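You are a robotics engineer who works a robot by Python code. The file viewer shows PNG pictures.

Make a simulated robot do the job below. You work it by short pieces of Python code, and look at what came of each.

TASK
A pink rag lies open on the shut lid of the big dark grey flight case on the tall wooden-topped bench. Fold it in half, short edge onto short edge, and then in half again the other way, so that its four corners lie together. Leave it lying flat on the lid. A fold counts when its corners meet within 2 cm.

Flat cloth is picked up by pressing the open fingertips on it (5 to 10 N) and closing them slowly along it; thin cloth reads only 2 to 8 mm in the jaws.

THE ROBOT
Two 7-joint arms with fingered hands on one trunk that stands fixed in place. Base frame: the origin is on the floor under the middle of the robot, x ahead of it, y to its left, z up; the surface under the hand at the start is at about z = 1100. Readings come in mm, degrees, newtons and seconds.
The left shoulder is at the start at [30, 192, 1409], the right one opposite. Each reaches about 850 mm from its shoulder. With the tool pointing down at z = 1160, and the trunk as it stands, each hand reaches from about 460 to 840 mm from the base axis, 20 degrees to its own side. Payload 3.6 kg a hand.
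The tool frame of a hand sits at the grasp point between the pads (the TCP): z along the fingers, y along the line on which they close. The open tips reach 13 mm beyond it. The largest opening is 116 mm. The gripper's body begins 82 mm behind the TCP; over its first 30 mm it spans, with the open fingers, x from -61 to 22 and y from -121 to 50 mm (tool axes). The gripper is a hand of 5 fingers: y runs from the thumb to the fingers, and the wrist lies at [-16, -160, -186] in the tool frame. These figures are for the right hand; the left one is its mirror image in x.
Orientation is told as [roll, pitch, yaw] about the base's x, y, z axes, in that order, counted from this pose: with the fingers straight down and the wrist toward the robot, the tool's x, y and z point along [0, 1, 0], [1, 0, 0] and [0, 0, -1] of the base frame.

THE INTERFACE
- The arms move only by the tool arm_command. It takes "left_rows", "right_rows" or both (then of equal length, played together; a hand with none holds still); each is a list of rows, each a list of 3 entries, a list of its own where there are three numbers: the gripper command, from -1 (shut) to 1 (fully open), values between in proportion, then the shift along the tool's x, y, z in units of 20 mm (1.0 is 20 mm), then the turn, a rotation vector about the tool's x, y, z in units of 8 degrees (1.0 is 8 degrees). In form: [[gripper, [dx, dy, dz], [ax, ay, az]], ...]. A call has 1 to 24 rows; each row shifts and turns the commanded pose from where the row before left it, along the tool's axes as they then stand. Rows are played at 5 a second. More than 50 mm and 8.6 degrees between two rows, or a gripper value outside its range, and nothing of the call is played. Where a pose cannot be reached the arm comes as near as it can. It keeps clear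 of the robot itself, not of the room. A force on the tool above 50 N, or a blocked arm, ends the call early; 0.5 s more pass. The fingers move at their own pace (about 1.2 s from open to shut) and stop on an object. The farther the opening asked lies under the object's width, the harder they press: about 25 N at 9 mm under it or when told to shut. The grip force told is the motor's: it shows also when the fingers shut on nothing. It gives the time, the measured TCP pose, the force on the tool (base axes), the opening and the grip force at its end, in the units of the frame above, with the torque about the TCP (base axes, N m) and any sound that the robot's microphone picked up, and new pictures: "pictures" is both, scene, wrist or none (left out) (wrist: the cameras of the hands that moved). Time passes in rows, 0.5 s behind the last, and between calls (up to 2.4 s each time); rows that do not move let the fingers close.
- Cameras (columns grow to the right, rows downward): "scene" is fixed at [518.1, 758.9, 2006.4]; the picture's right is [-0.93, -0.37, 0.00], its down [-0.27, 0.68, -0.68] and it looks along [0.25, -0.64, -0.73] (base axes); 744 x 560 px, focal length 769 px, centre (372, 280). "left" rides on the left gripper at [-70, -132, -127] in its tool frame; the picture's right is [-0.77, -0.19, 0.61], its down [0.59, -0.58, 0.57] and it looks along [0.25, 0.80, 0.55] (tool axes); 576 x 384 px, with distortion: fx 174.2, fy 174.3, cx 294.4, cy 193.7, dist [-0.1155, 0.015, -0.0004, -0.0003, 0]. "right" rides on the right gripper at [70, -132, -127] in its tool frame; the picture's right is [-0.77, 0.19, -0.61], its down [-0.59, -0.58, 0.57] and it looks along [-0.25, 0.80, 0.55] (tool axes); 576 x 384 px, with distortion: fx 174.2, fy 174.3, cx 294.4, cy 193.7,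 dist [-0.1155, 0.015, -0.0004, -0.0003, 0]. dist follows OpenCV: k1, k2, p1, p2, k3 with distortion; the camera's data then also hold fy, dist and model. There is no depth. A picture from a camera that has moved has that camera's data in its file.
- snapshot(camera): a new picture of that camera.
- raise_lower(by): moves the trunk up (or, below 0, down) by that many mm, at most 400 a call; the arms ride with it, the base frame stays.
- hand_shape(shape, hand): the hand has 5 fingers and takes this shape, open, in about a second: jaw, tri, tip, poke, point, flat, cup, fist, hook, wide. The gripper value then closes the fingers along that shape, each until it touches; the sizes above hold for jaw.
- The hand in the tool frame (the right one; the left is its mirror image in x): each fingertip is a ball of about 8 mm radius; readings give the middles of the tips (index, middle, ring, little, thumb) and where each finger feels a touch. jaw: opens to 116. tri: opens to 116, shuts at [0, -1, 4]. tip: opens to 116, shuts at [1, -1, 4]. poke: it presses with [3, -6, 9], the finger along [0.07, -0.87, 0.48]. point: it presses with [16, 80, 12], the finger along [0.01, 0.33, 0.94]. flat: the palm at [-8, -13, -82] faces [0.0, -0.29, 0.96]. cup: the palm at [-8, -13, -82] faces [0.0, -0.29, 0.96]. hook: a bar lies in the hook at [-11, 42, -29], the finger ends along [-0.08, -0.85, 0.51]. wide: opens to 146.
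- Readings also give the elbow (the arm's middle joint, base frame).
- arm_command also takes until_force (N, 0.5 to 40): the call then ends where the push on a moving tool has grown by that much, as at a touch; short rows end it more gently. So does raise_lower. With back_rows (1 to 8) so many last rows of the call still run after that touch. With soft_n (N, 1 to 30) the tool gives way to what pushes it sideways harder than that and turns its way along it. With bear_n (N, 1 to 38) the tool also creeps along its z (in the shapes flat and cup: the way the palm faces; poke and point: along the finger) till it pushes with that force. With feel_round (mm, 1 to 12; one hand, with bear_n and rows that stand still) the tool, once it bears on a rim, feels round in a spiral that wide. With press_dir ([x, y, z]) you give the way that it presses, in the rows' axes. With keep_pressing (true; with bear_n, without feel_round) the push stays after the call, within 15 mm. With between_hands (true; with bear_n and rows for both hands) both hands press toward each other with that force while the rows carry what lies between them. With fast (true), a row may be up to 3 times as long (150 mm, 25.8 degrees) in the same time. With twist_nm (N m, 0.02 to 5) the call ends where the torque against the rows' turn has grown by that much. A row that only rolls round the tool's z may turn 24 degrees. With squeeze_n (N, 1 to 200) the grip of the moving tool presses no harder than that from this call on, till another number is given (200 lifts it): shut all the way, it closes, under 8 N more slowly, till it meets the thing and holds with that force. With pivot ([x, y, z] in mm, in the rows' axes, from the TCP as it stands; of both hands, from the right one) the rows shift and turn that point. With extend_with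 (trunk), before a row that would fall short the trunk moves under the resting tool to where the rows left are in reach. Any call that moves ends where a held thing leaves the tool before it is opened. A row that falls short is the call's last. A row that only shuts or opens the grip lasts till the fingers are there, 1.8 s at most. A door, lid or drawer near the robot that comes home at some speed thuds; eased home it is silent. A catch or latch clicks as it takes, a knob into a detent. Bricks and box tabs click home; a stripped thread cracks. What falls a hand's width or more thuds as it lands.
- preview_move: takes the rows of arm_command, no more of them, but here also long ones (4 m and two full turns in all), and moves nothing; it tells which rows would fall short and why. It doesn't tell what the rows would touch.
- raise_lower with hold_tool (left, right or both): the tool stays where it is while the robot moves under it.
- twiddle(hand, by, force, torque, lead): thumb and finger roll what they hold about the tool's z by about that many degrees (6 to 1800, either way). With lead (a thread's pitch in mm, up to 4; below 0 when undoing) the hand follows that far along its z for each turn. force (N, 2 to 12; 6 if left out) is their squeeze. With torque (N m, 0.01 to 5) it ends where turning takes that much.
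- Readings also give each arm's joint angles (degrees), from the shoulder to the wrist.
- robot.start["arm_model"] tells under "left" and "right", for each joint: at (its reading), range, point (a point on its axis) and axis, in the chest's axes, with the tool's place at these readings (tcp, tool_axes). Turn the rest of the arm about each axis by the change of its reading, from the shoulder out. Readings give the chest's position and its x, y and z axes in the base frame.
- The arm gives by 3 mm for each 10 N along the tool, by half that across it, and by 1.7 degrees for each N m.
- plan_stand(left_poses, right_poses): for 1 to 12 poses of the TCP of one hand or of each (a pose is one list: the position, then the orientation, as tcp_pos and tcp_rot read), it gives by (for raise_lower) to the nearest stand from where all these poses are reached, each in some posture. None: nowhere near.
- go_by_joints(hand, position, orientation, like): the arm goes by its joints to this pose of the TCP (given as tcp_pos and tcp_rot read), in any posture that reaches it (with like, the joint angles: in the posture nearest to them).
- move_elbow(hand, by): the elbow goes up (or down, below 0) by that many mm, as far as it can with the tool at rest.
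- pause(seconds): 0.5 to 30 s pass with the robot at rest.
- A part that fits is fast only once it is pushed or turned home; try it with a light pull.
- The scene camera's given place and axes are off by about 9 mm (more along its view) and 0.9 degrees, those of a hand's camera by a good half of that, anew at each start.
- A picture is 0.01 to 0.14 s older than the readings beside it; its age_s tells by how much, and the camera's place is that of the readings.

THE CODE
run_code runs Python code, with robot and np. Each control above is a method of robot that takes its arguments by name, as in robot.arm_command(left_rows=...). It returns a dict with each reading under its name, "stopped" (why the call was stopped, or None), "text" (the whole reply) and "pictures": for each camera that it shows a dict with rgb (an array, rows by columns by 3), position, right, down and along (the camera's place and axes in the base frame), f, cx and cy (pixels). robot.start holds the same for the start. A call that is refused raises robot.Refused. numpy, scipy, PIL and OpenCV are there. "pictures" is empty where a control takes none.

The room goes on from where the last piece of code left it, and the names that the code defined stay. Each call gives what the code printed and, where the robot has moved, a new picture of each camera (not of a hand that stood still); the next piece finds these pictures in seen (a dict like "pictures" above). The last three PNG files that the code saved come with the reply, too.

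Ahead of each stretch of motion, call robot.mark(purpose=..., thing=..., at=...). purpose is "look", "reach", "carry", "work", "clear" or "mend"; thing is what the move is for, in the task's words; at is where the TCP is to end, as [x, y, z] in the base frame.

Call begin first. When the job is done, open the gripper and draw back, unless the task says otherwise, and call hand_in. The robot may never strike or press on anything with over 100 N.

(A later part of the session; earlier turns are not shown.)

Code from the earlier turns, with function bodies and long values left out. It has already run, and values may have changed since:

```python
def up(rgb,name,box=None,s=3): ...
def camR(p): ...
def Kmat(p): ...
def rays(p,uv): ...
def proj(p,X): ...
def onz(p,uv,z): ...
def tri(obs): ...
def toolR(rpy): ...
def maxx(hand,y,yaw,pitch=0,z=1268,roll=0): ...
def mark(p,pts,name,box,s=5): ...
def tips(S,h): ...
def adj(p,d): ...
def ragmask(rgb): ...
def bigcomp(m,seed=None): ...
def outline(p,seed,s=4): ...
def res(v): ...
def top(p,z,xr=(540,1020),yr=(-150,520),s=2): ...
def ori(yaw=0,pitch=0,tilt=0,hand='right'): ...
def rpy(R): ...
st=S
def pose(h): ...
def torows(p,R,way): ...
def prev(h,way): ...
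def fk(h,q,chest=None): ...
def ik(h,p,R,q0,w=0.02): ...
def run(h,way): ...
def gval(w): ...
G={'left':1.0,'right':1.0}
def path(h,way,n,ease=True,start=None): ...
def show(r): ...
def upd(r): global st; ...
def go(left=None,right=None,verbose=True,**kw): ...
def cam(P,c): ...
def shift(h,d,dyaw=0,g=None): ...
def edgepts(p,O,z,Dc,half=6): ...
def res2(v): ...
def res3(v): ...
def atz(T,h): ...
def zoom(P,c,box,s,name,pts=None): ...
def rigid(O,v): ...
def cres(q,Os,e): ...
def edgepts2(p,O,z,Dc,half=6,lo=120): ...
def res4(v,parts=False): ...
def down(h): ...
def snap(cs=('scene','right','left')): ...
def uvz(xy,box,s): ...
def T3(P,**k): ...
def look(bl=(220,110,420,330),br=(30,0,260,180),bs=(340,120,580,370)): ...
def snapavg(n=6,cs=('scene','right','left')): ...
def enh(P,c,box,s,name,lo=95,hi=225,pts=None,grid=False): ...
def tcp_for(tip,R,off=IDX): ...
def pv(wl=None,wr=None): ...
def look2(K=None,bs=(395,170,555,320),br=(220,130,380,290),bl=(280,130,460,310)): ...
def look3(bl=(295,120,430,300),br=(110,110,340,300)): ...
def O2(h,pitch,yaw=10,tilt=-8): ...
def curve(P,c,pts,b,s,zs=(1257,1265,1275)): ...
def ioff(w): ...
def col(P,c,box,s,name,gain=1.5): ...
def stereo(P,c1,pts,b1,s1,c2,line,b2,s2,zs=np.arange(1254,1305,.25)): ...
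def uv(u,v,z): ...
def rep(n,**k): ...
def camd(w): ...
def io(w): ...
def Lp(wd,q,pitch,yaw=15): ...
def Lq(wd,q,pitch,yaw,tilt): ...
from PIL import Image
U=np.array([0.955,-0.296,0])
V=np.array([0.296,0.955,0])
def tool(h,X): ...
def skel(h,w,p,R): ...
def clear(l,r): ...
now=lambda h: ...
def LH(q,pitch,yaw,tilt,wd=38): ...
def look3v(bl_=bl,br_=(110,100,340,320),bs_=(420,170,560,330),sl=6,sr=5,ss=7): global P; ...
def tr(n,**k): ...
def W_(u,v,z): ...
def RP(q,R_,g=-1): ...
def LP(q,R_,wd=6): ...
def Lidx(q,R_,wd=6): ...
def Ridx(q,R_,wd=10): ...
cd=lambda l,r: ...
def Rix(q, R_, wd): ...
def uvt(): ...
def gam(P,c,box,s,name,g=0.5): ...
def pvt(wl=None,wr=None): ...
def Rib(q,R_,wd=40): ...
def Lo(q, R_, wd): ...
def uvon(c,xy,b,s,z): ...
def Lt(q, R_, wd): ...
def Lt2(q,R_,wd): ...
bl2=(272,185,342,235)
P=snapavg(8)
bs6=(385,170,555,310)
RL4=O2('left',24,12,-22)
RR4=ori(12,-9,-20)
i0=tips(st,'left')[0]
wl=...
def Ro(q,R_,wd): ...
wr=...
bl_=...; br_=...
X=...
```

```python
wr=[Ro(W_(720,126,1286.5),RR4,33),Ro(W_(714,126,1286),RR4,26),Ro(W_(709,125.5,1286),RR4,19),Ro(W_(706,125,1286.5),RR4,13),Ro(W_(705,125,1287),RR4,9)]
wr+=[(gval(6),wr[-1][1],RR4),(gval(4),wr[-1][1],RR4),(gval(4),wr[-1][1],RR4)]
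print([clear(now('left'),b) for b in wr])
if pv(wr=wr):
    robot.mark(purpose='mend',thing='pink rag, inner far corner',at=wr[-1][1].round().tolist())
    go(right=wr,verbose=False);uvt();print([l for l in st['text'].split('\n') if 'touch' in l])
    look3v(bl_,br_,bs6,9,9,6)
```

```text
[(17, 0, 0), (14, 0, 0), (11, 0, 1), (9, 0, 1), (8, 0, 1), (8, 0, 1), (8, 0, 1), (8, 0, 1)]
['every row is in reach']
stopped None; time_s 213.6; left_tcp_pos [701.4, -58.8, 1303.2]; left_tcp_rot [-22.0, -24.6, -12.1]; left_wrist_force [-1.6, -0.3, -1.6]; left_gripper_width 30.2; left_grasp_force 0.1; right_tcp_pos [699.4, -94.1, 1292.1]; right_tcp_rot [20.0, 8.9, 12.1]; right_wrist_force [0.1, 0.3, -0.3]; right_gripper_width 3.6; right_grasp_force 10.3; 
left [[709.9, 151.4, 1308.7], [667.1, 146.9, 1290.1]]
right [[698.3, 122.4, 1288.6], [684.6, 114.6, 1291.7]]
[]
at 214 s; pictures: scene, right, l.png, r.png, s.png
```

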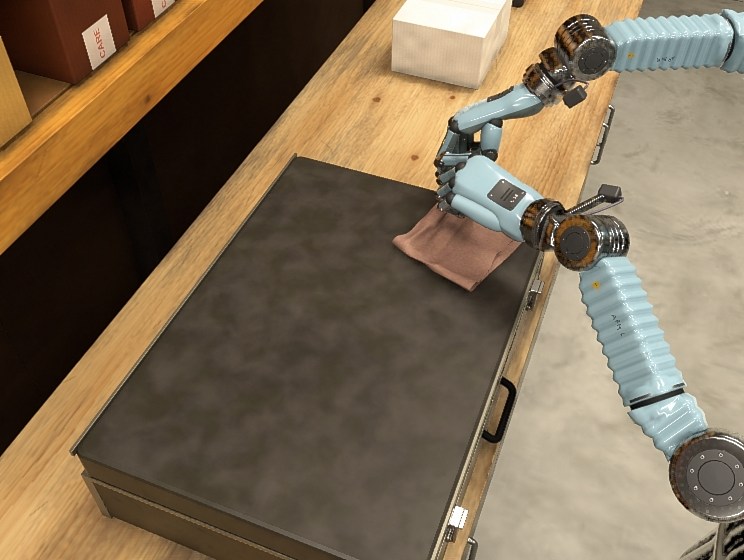

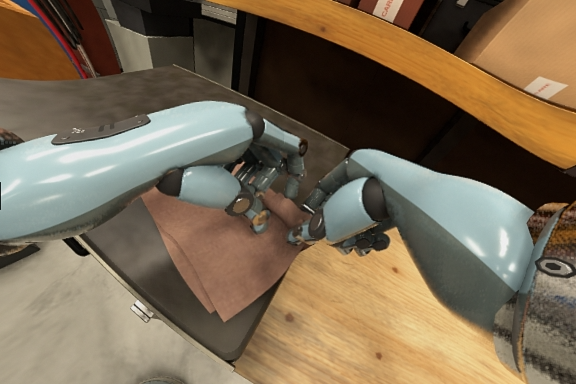

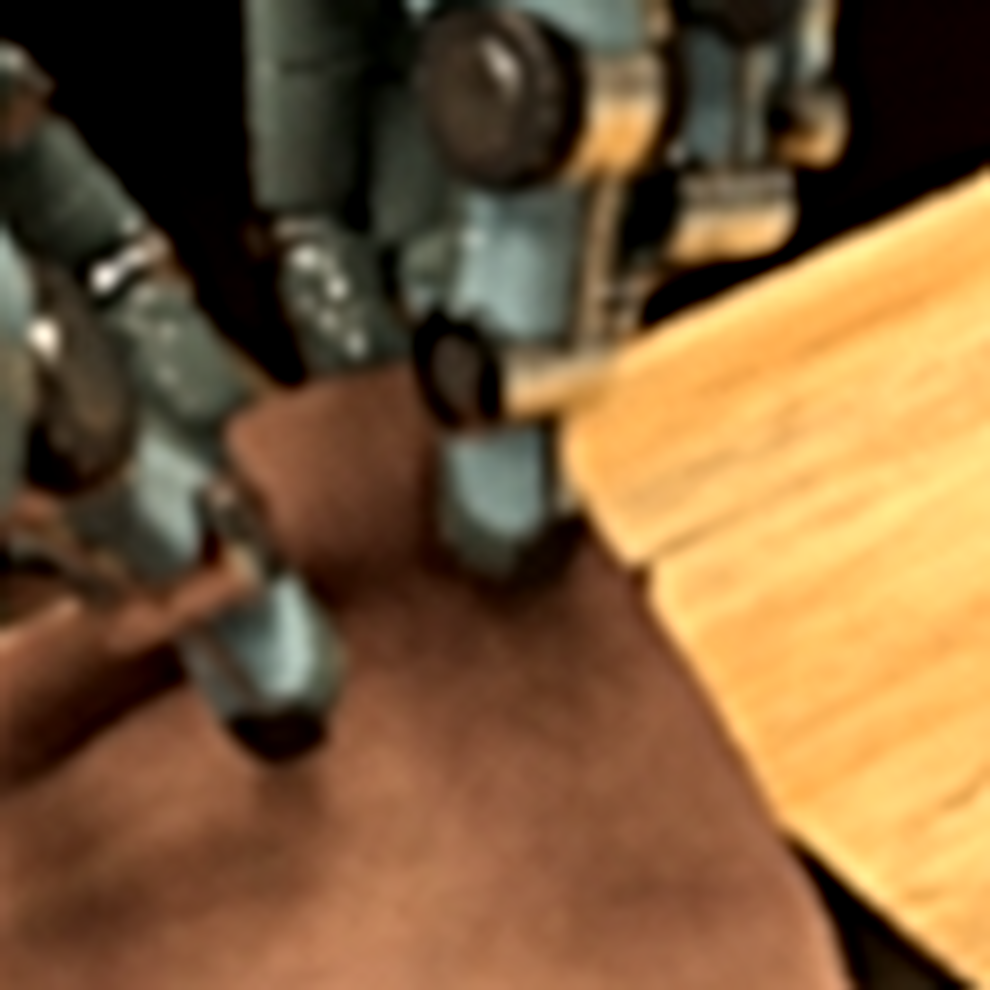

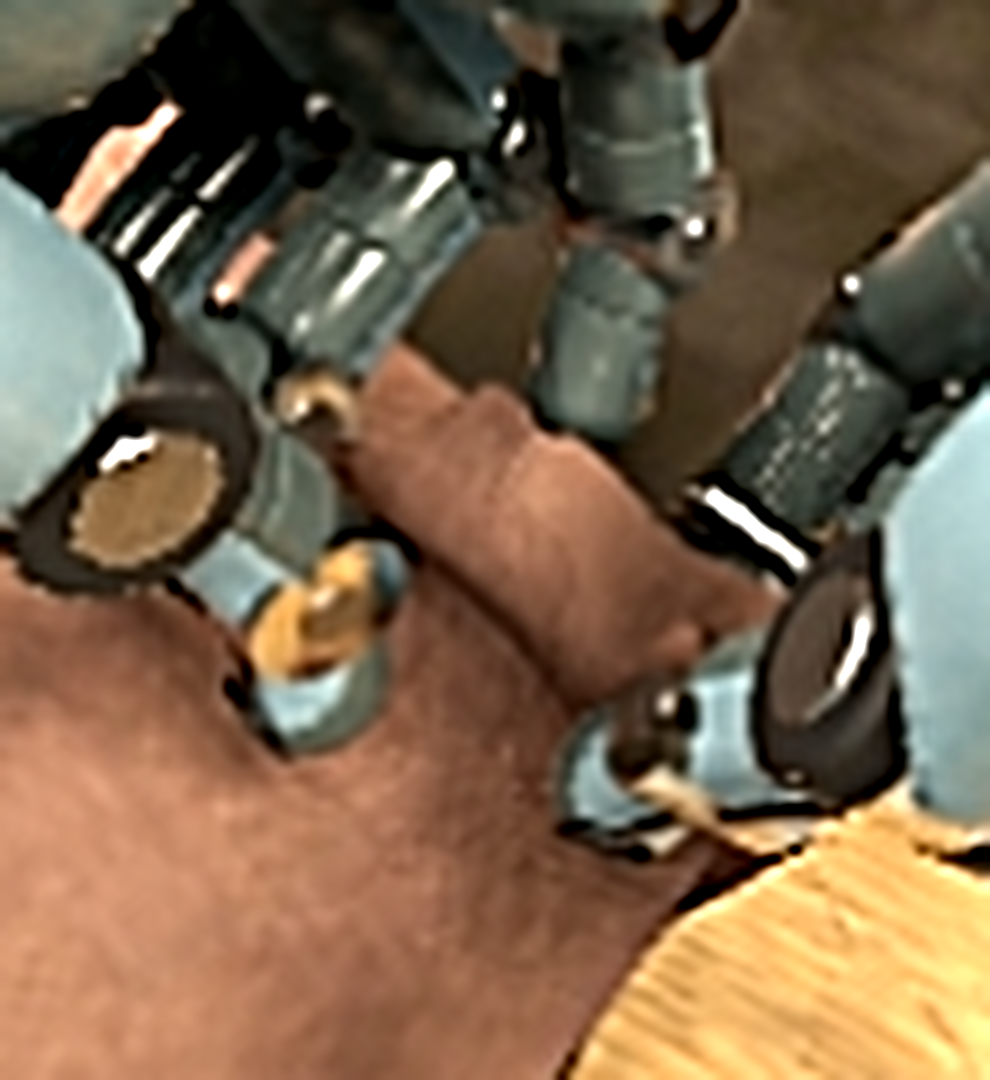

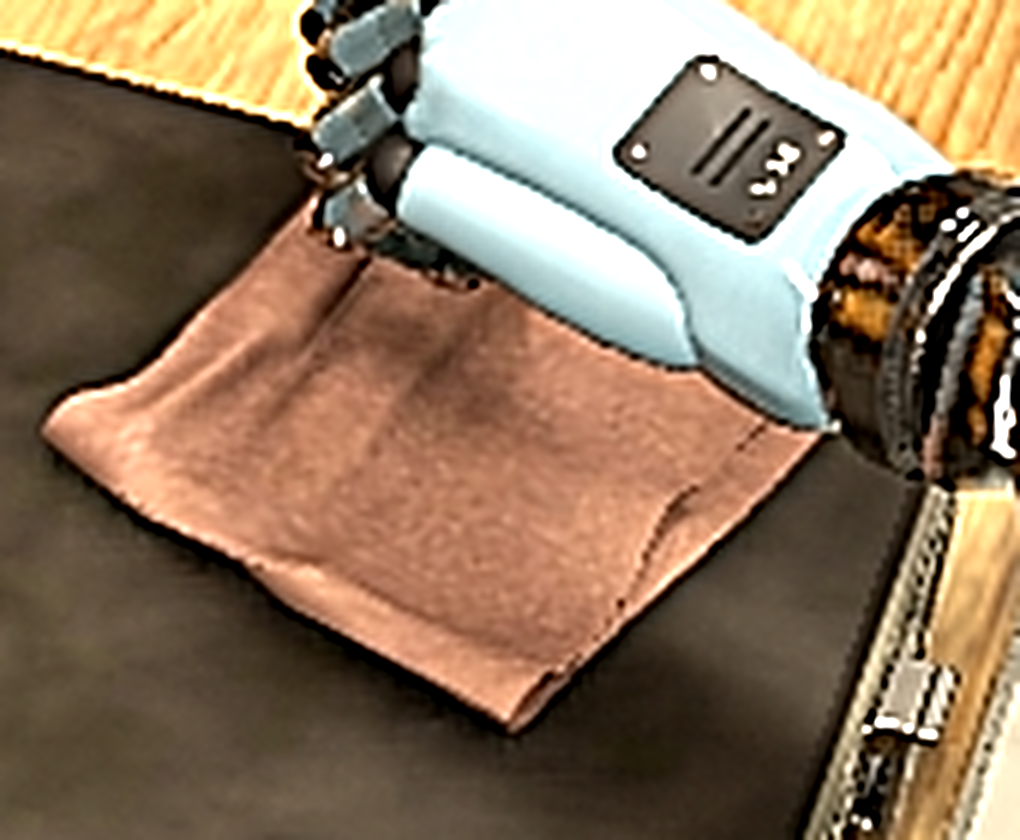

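```python
p_,R_=pose('left');d_=W_(9,23,21)
wl=[(G['left'],p_+d_,R_)]
if pv(wl):
    robot.mark(purpose='mend',thing='pink rag, edge pulled off the fingertip',at=wl[-1][1].round().tolist())
    go(left=wl,verbose=False);uvt();print([l for l in st['text'].split('\n') if 'touch' in l or 'sound' in l or 'fingertips' in l])
    bl_=(260,180,380,310);br_=(215,140,335,270)
    look3v(bl_,br_,bs6,8,8,6)
```

```text
['every row is in reach']
stopped None; time_s 214.5; left_tcp_pos [714.6, -38.4, 1324.9]; left_tcp_rot [-22.0, -24.6, -12.2]; left_wrist_force [-0.2, 0.5, 0.1]; left_gripper_width 30.1; left_grasp_force 0.0; right_tcp_pos [700.0, -93.8, 1290.6]; right_tcp_rot [19.8, 8.9, 12.1]; right_wrist_force [0.0, 0.4, 0.5]; right_gripper_width 8.2; right_grasp_force 10.0; 
left [[716.5, 174.7, 1330.4], [673.6, 170.3, 1311.8]]
right [[698.8, 122.9, 1287.1], [685.6, 115.0, 1289.4]]
['left_fingertips: [[-0.3, 22.8, 4.9], [10.0, -20.2, -41.0], [25.3, -26.6, -50.8], [37.4, -29.7, -60.1], [-1.3, -24.1, 4.2]]', 'right_fingertips: [[2.2, 5.3, 3.7], [-10.1, -17.8, -47.5], [-25.6, -26.1, -64.9], [-38.0, -28.2, -70.8], [1.8, -10.3, 3.7]]']
at 215 s; pictures: scene, left, l.png, r.png, s.png
```

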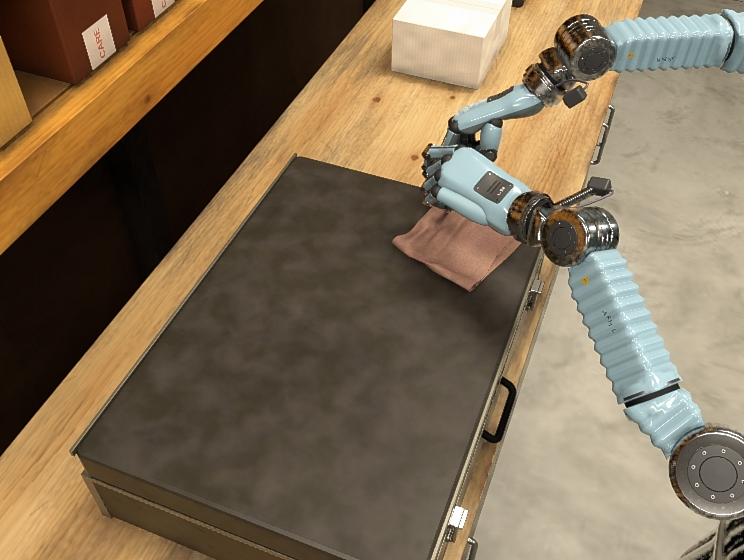

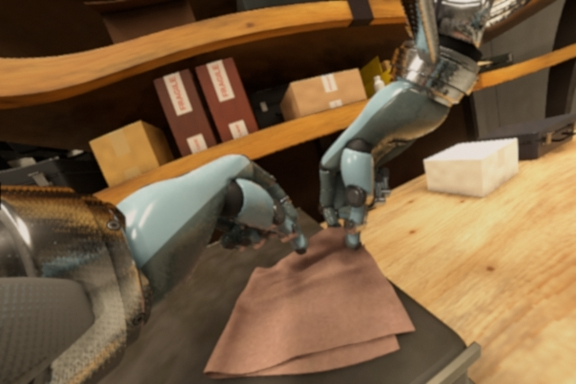

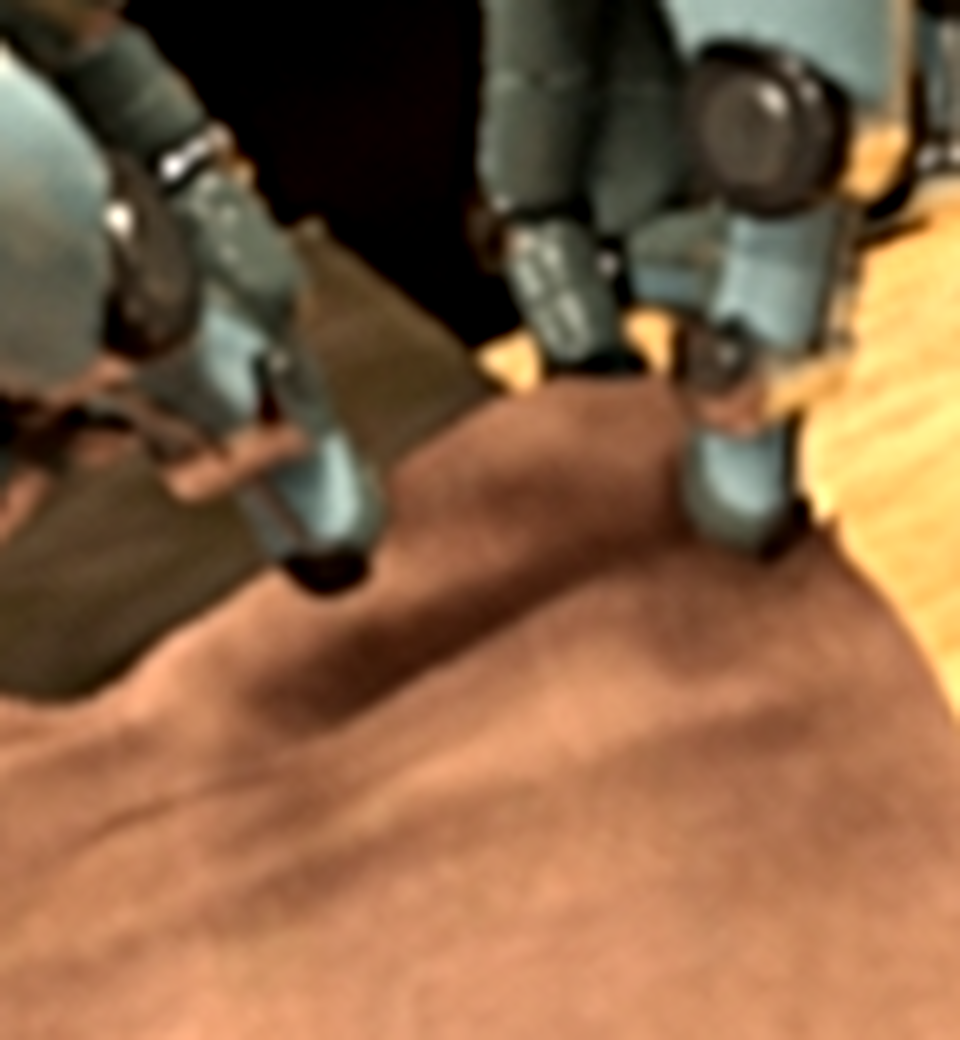

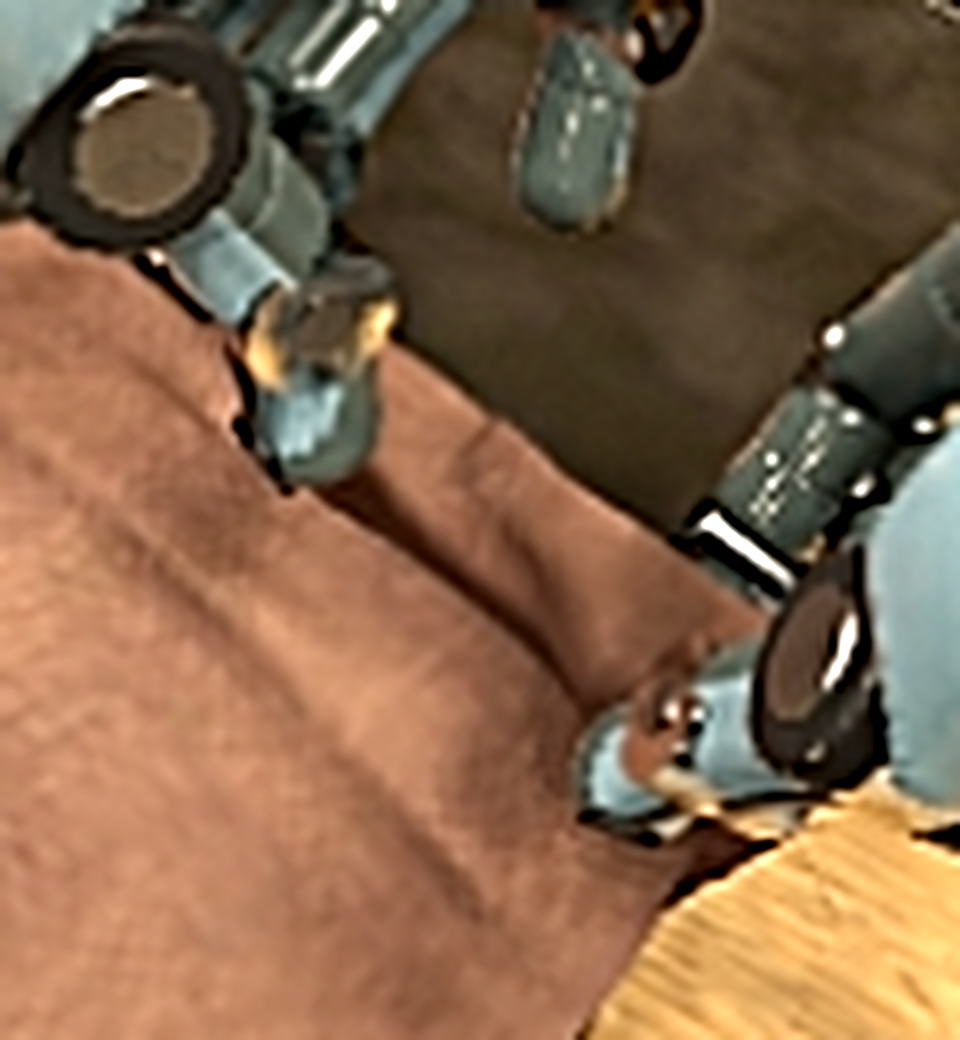

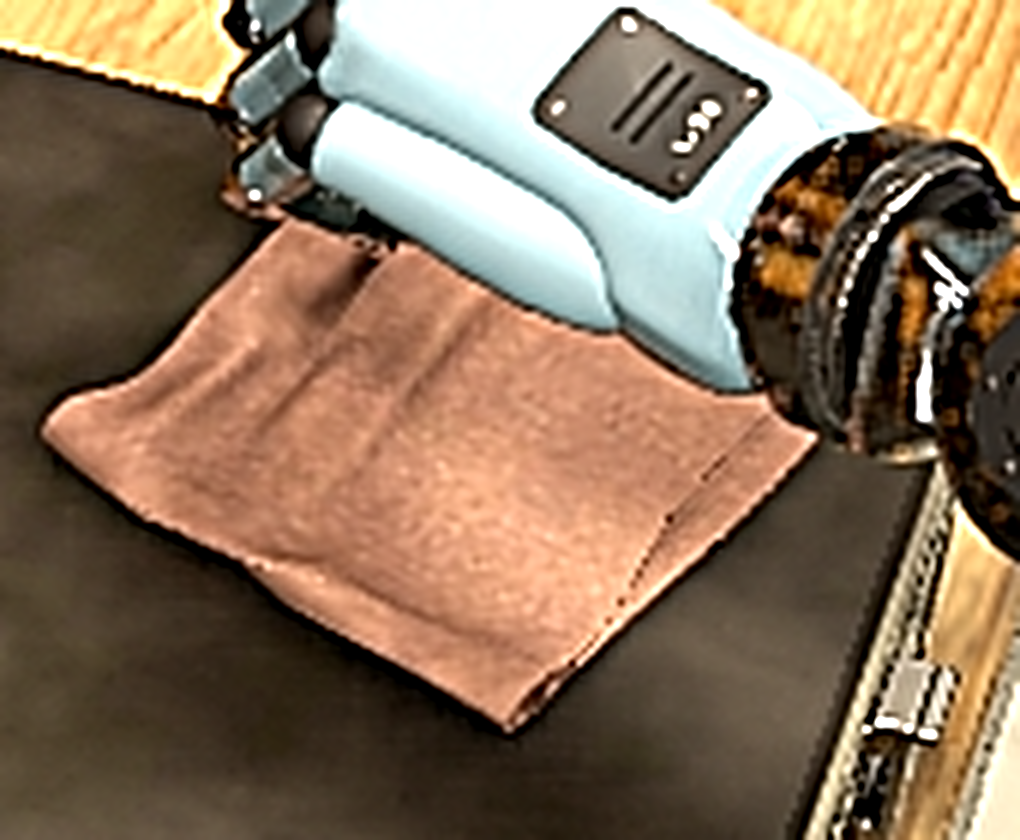

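```python
P=snapavg(10)
bl2=(335,215,385,265);gam(P,'left',bl2,18,'/tmp/l.png',0.9)
bl3=(195,220,425,384);col(P,'left',bl3,5,'/tmp/l2.png')
br3=(135,170,325,330);col(P,'right',br3,6,'/tmp/r.png')
```

```text
at 215 s; pictures: l.png, l2.png, r.png
```

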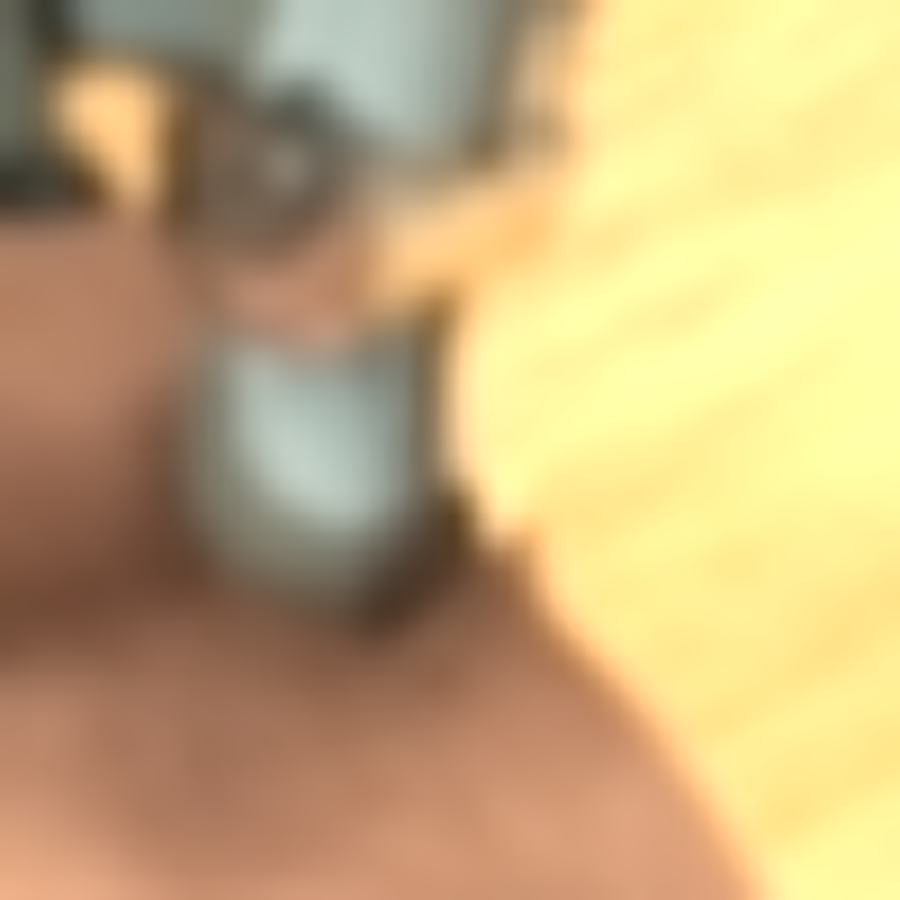

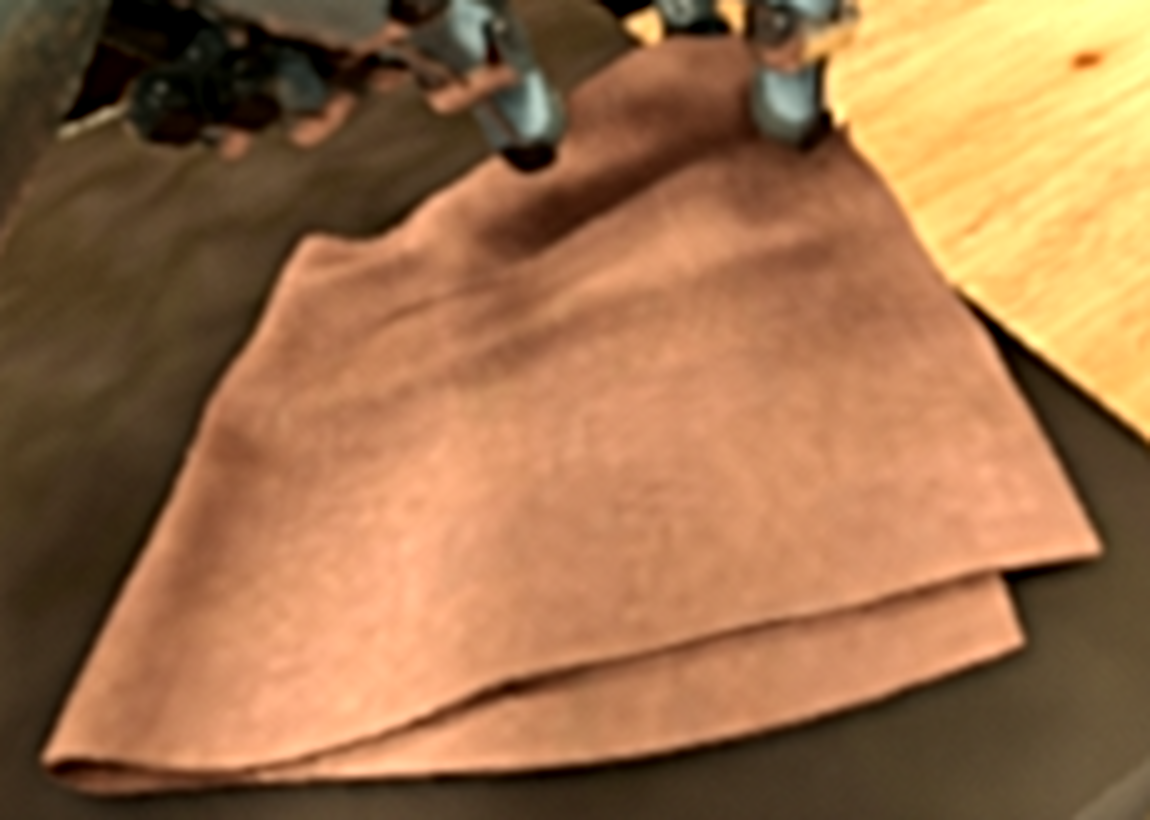

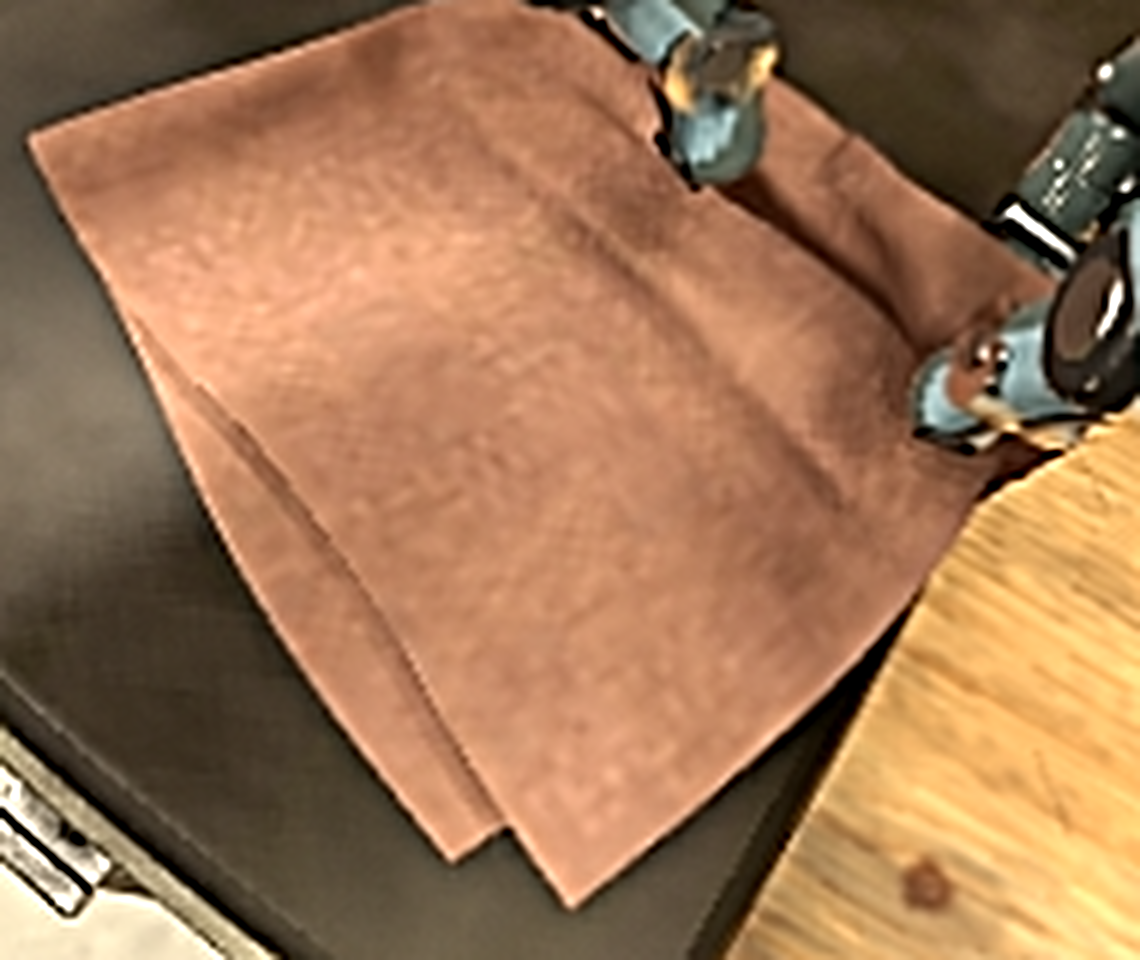

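```python
tr('inner near',right=((572,912),br3,6),left=((1105,552),bl3,5))
tr('outer near',right=((452,865),br3,6),left=((1026,645),bl3,5))
tr('left near',right=((27,135),br3,6),left=((42,762),bl3,5))
tr('left far',scene=((42,428),bs6,6),left=((303,238),bl3,5))
tr('left far b',scene=((62,398),bs6,6),left=((325,234),bl3,5))
X=stereo(P,'left',[(535,520)],bl2,18,'right',[(980,500),(1060,458),(1140,418)],br3,6,zs=np.arange(1235,1275,.25));print(np.c_[X@U,X@V,X[:,2]])
curve(P,'left',[(535,520)],bl2,18,zs=(1250,1255,1260))
```

```text
inner near [ 598.1  -83.6 1256.2] 0.4 u,v 595.9 97.2
outer near [ 594.1  -64.9 1256.3] 0.5 u,v 586.6 113.9
left near [ 640.2   81.8 1267.9] 0.1 u,v 587.2 267.7
left far [ 773.6   31.3 1261.6] 1.5 u,v 729.5 258.9
left far b [ 771.    23.3 1263. ] 0.3 u,v 729.4 250.5
(535, 520) [ 723.3 -126.5 1253. ] 0.05
[[ 728.2   93.3 1253. ]]
left (535, 520) [array([ 727.2, -128.7, 1250. ]), array([ 720.8, -125.1, 1255. ]), array([ 714.3, -121.5, 1260. ])]
at 215 s; pictures: none, as the robot has not moved
```

```python
p_,R_=pose('right');pc=tips(st,'right')[[0,4]].mean(0)
d_=W_(707,108,1269)-pc
wr=path('right',[(G['right'],p_+d_*[.6,.6,.45],R_),(G['right'],p_+d_,R_)],5)
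if pv(wr=wr):
    robot.mark(purpose='mend',thing='pink rag, inner far corner onto the outer one',at=wr[-1][1].round().tolist())
    go(right=wr,verbose=False);uvt()
    bl_=(300,200,430,370);br_=(150,170,335,330)
    look3v(bl_,br_,bs6,6,6,6)
```

```text
['every row is in reach']
stopped None; time_s 216.3; left_tcp_pos [714.8, -39.0, 1325.1]; left_tcp_rot [-21.8, -24.5, -12.2]; left_wrist_force [1.3, 0.0, -0.4]; left_gripper_width 30.4; left_grasp_force 0.1; right_tcp_pos [710.5, -110.4, 1273.5]; right_tcp_rot [20.0, 8.9, 12.0]; right_wrist_force [0.0, 0.5, -0.5]; right_gripper_width 8.2; right_grasp_force 9.7; 
left [[716.9, 174.2, 1330.5], [674.0, 169.8, 1312.0]]
right [[713.8, 110.1, 1270.0], [701.1, 101.5, 1272.9]]
at 216 s; pictures: scene, right, l.png, r.png, s.png
```

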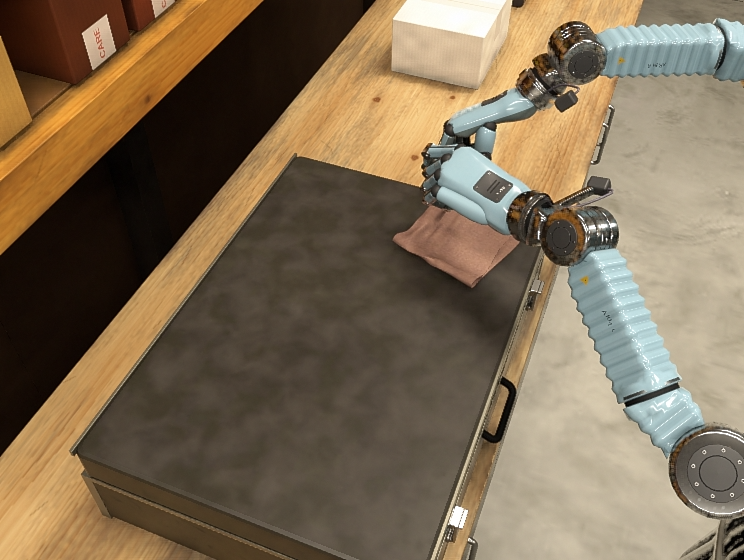

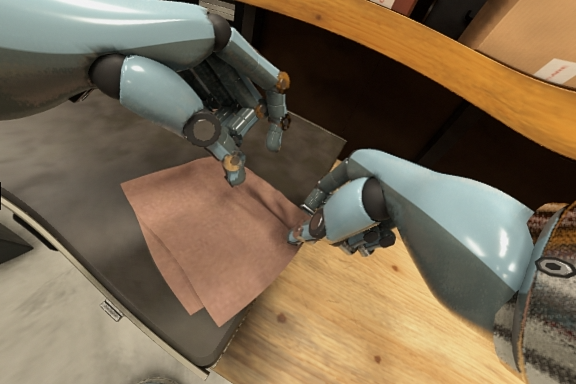

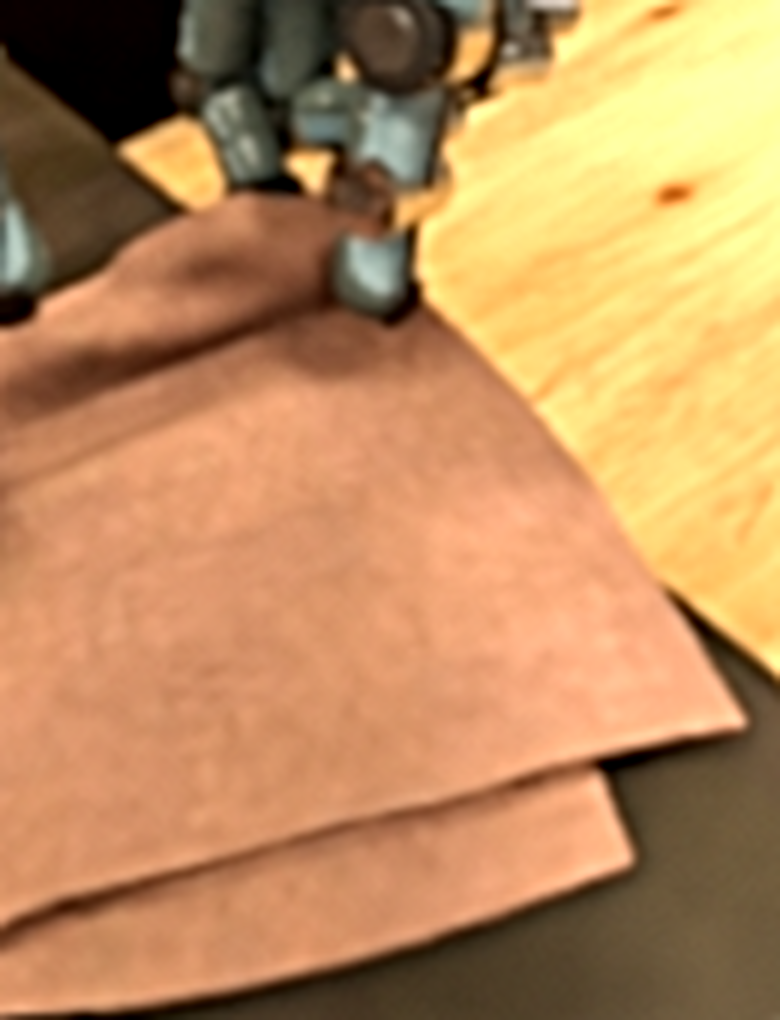

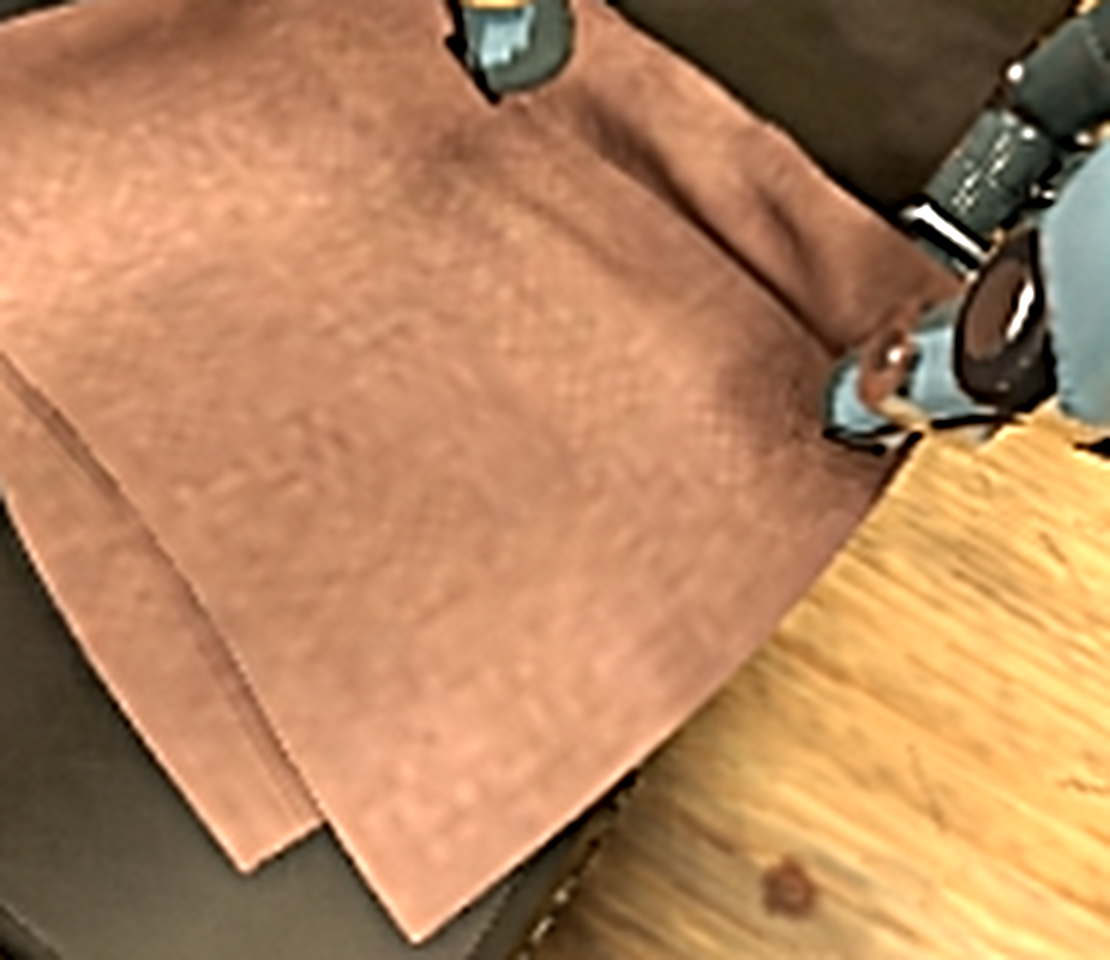

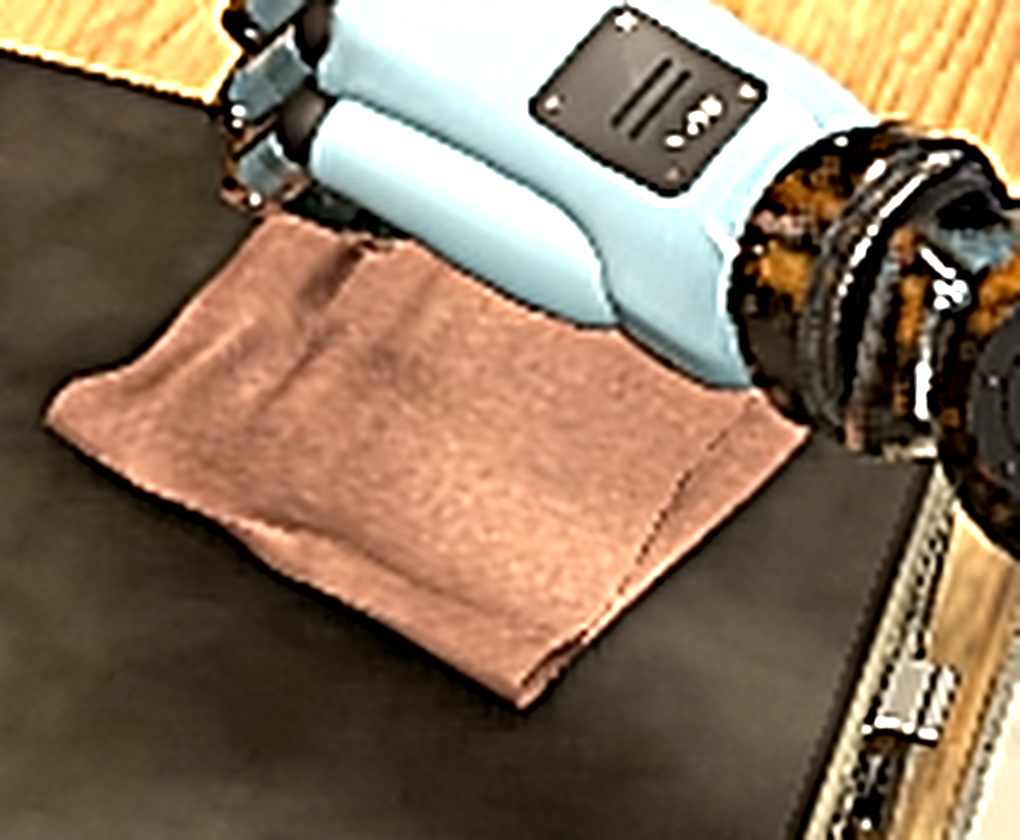

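```python
P=snapavg(8)
col(P,'left',bl3,5,'/tmp/l.png');br3=(115,150,335,335);col(P,'right',br3,5,'/tmp/r.png')
Image.fromarray(top(cam(P,'right'),1259,xr=(570,800),yr=(-150,110),s=4)).save('/tmp/t.png')
tr('inner near',right=((417,945),br_,6),left=((748,723),bl_,6))
tr('outer near',right=((247,873),br_,6),left=((636,863),bl_,6))
```

```text
inner near [ 600.   -93.8 1258.7] 0.3 u,v 600.8 88.1
outer near [ 595.2  -70.3 1258. ] 0.4 u,v 589.3 109.1
at 216 s; pictures: l.png, r.png, t.png
```

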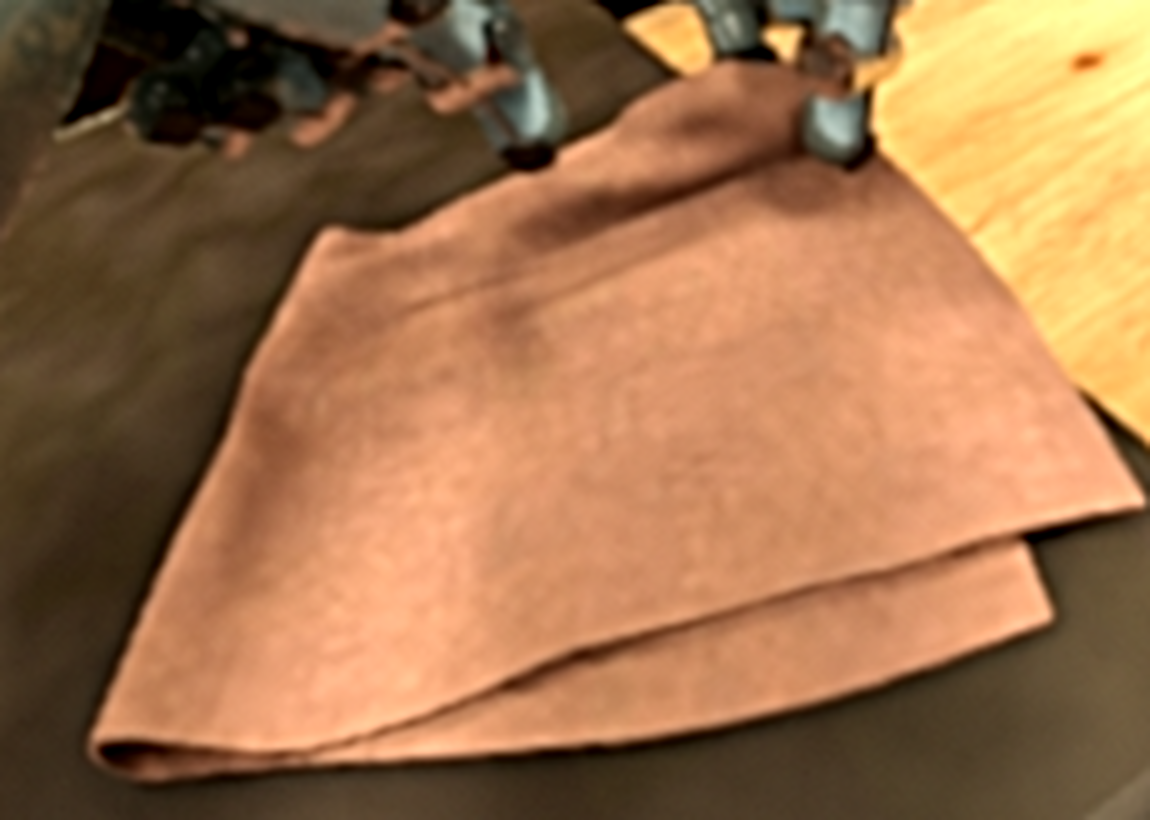

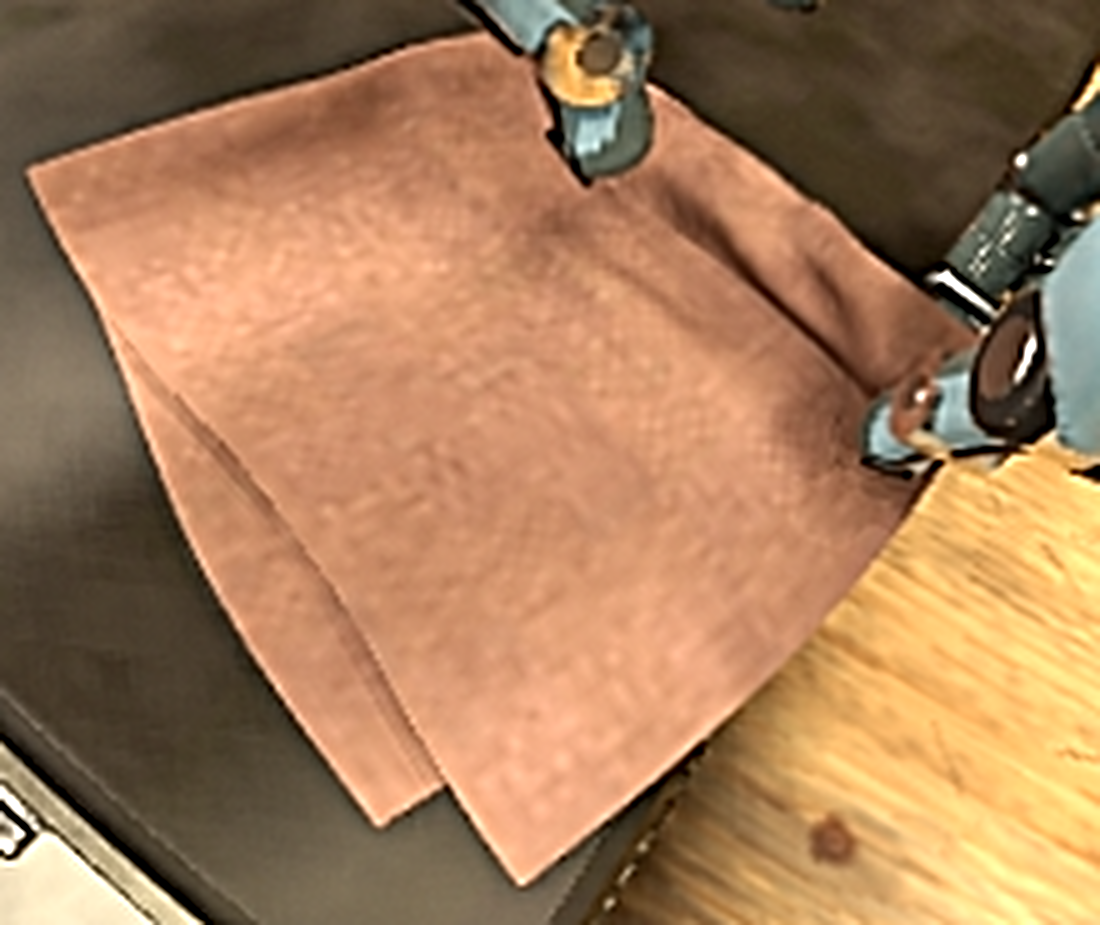

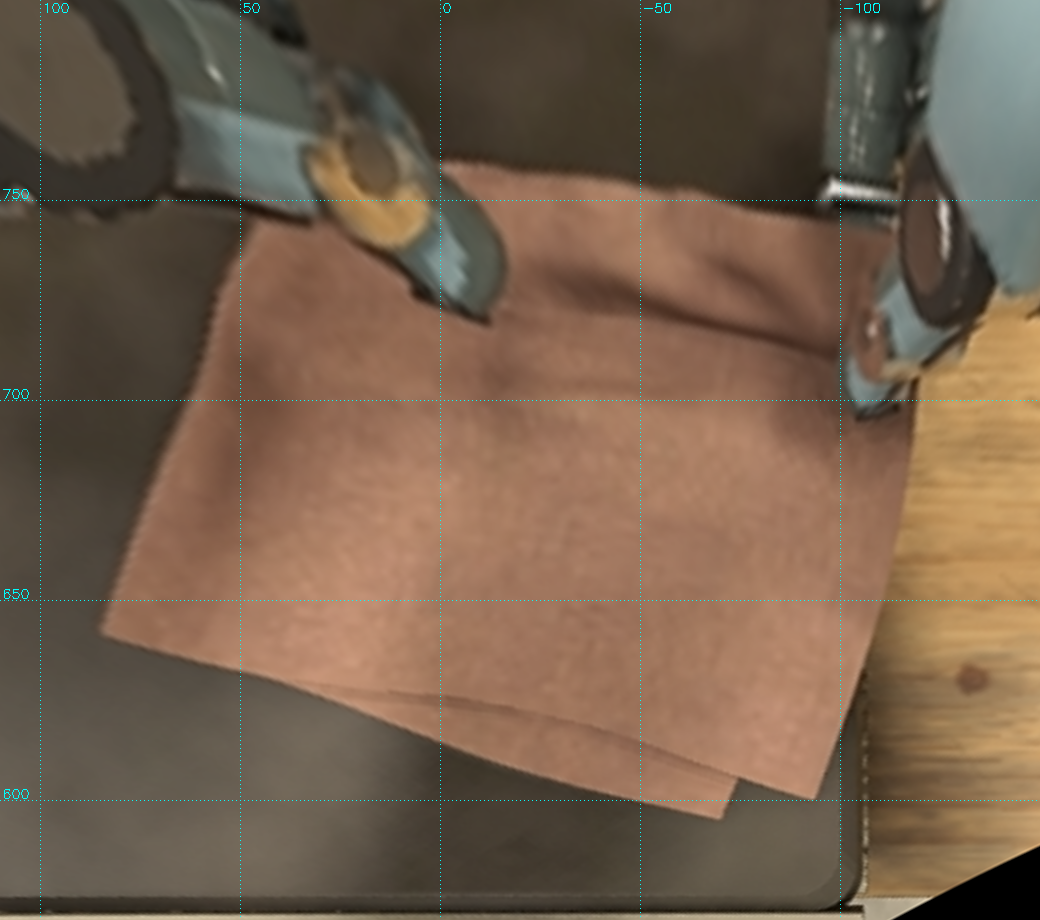

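```python
import inspect
print(st['text'])
look3v((195,220,425,384),(115,150,335,335),(385,170,555,310),5,5,6)
```

```text
time_s: 216.3
left_tcp_pos: [714.8, -39.0, 1325.1]
left_tcp_rot: [-21.8, -24.5, -12.2]
left_wrist_force: [1.3, 0.0, -0.4]
left_moment: [0.0, 0.06, 0.02]
left_gripper_width: 30.4
left_grasp_force: 0.1
left_shape: tip
left_fingertips: [[-0.3, 22.8, 4.9], [10.0, -20.2, -41.0], [25.3, -26.6, -50.8], [37.4, -29.7, -60.1], [-1.3, -24.1, 4.2]]
left_joint angles: [60.0, 26.5, -31.5, 81.4, 29.8, -44.8, 44.9]
left_elbow: [322.6, 261.4, 1297.2]
right_tcp_pos: [710.5, -110.4, 1273.5]
right_tcp_rot: [20.0, 8.9, 12.0]
right_wrist_force: [0.0, 0.5, -0.5]
right_moment: [-0.02, 0.01, 0.0]
right_gripper_width: 8.2
right_grasp_force: 9.7
right_shape: tip
right_fingertips: [[2.2, 5.3, 3.7], [-9.1, -18.1, -52.8], [-26.2, -25.4, -64.6], [-38.1, -27.6, -72.3], [1.1, -10.2, 2.8]]
right_joint angles: [87.5, 47.5, -77.1, 56.1, -77.9, 48.1, -157.6]
right_elbow: [325.6, -317.0, 1458.5]
right joints allow a turn about the tool's z of: [50.0, 0.0]
trunk travel left (down, up): [-602.0, 160.0]
chest position: [3.0, -0.1, 1410.1]
chest axes: [[1.0, 0.0, -0.0078], [0.0, 1.0, 0.0001], [0.0078, -0.0001, 1.0]]
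at 216 s; pictures: l.png, r.png, s.png
```

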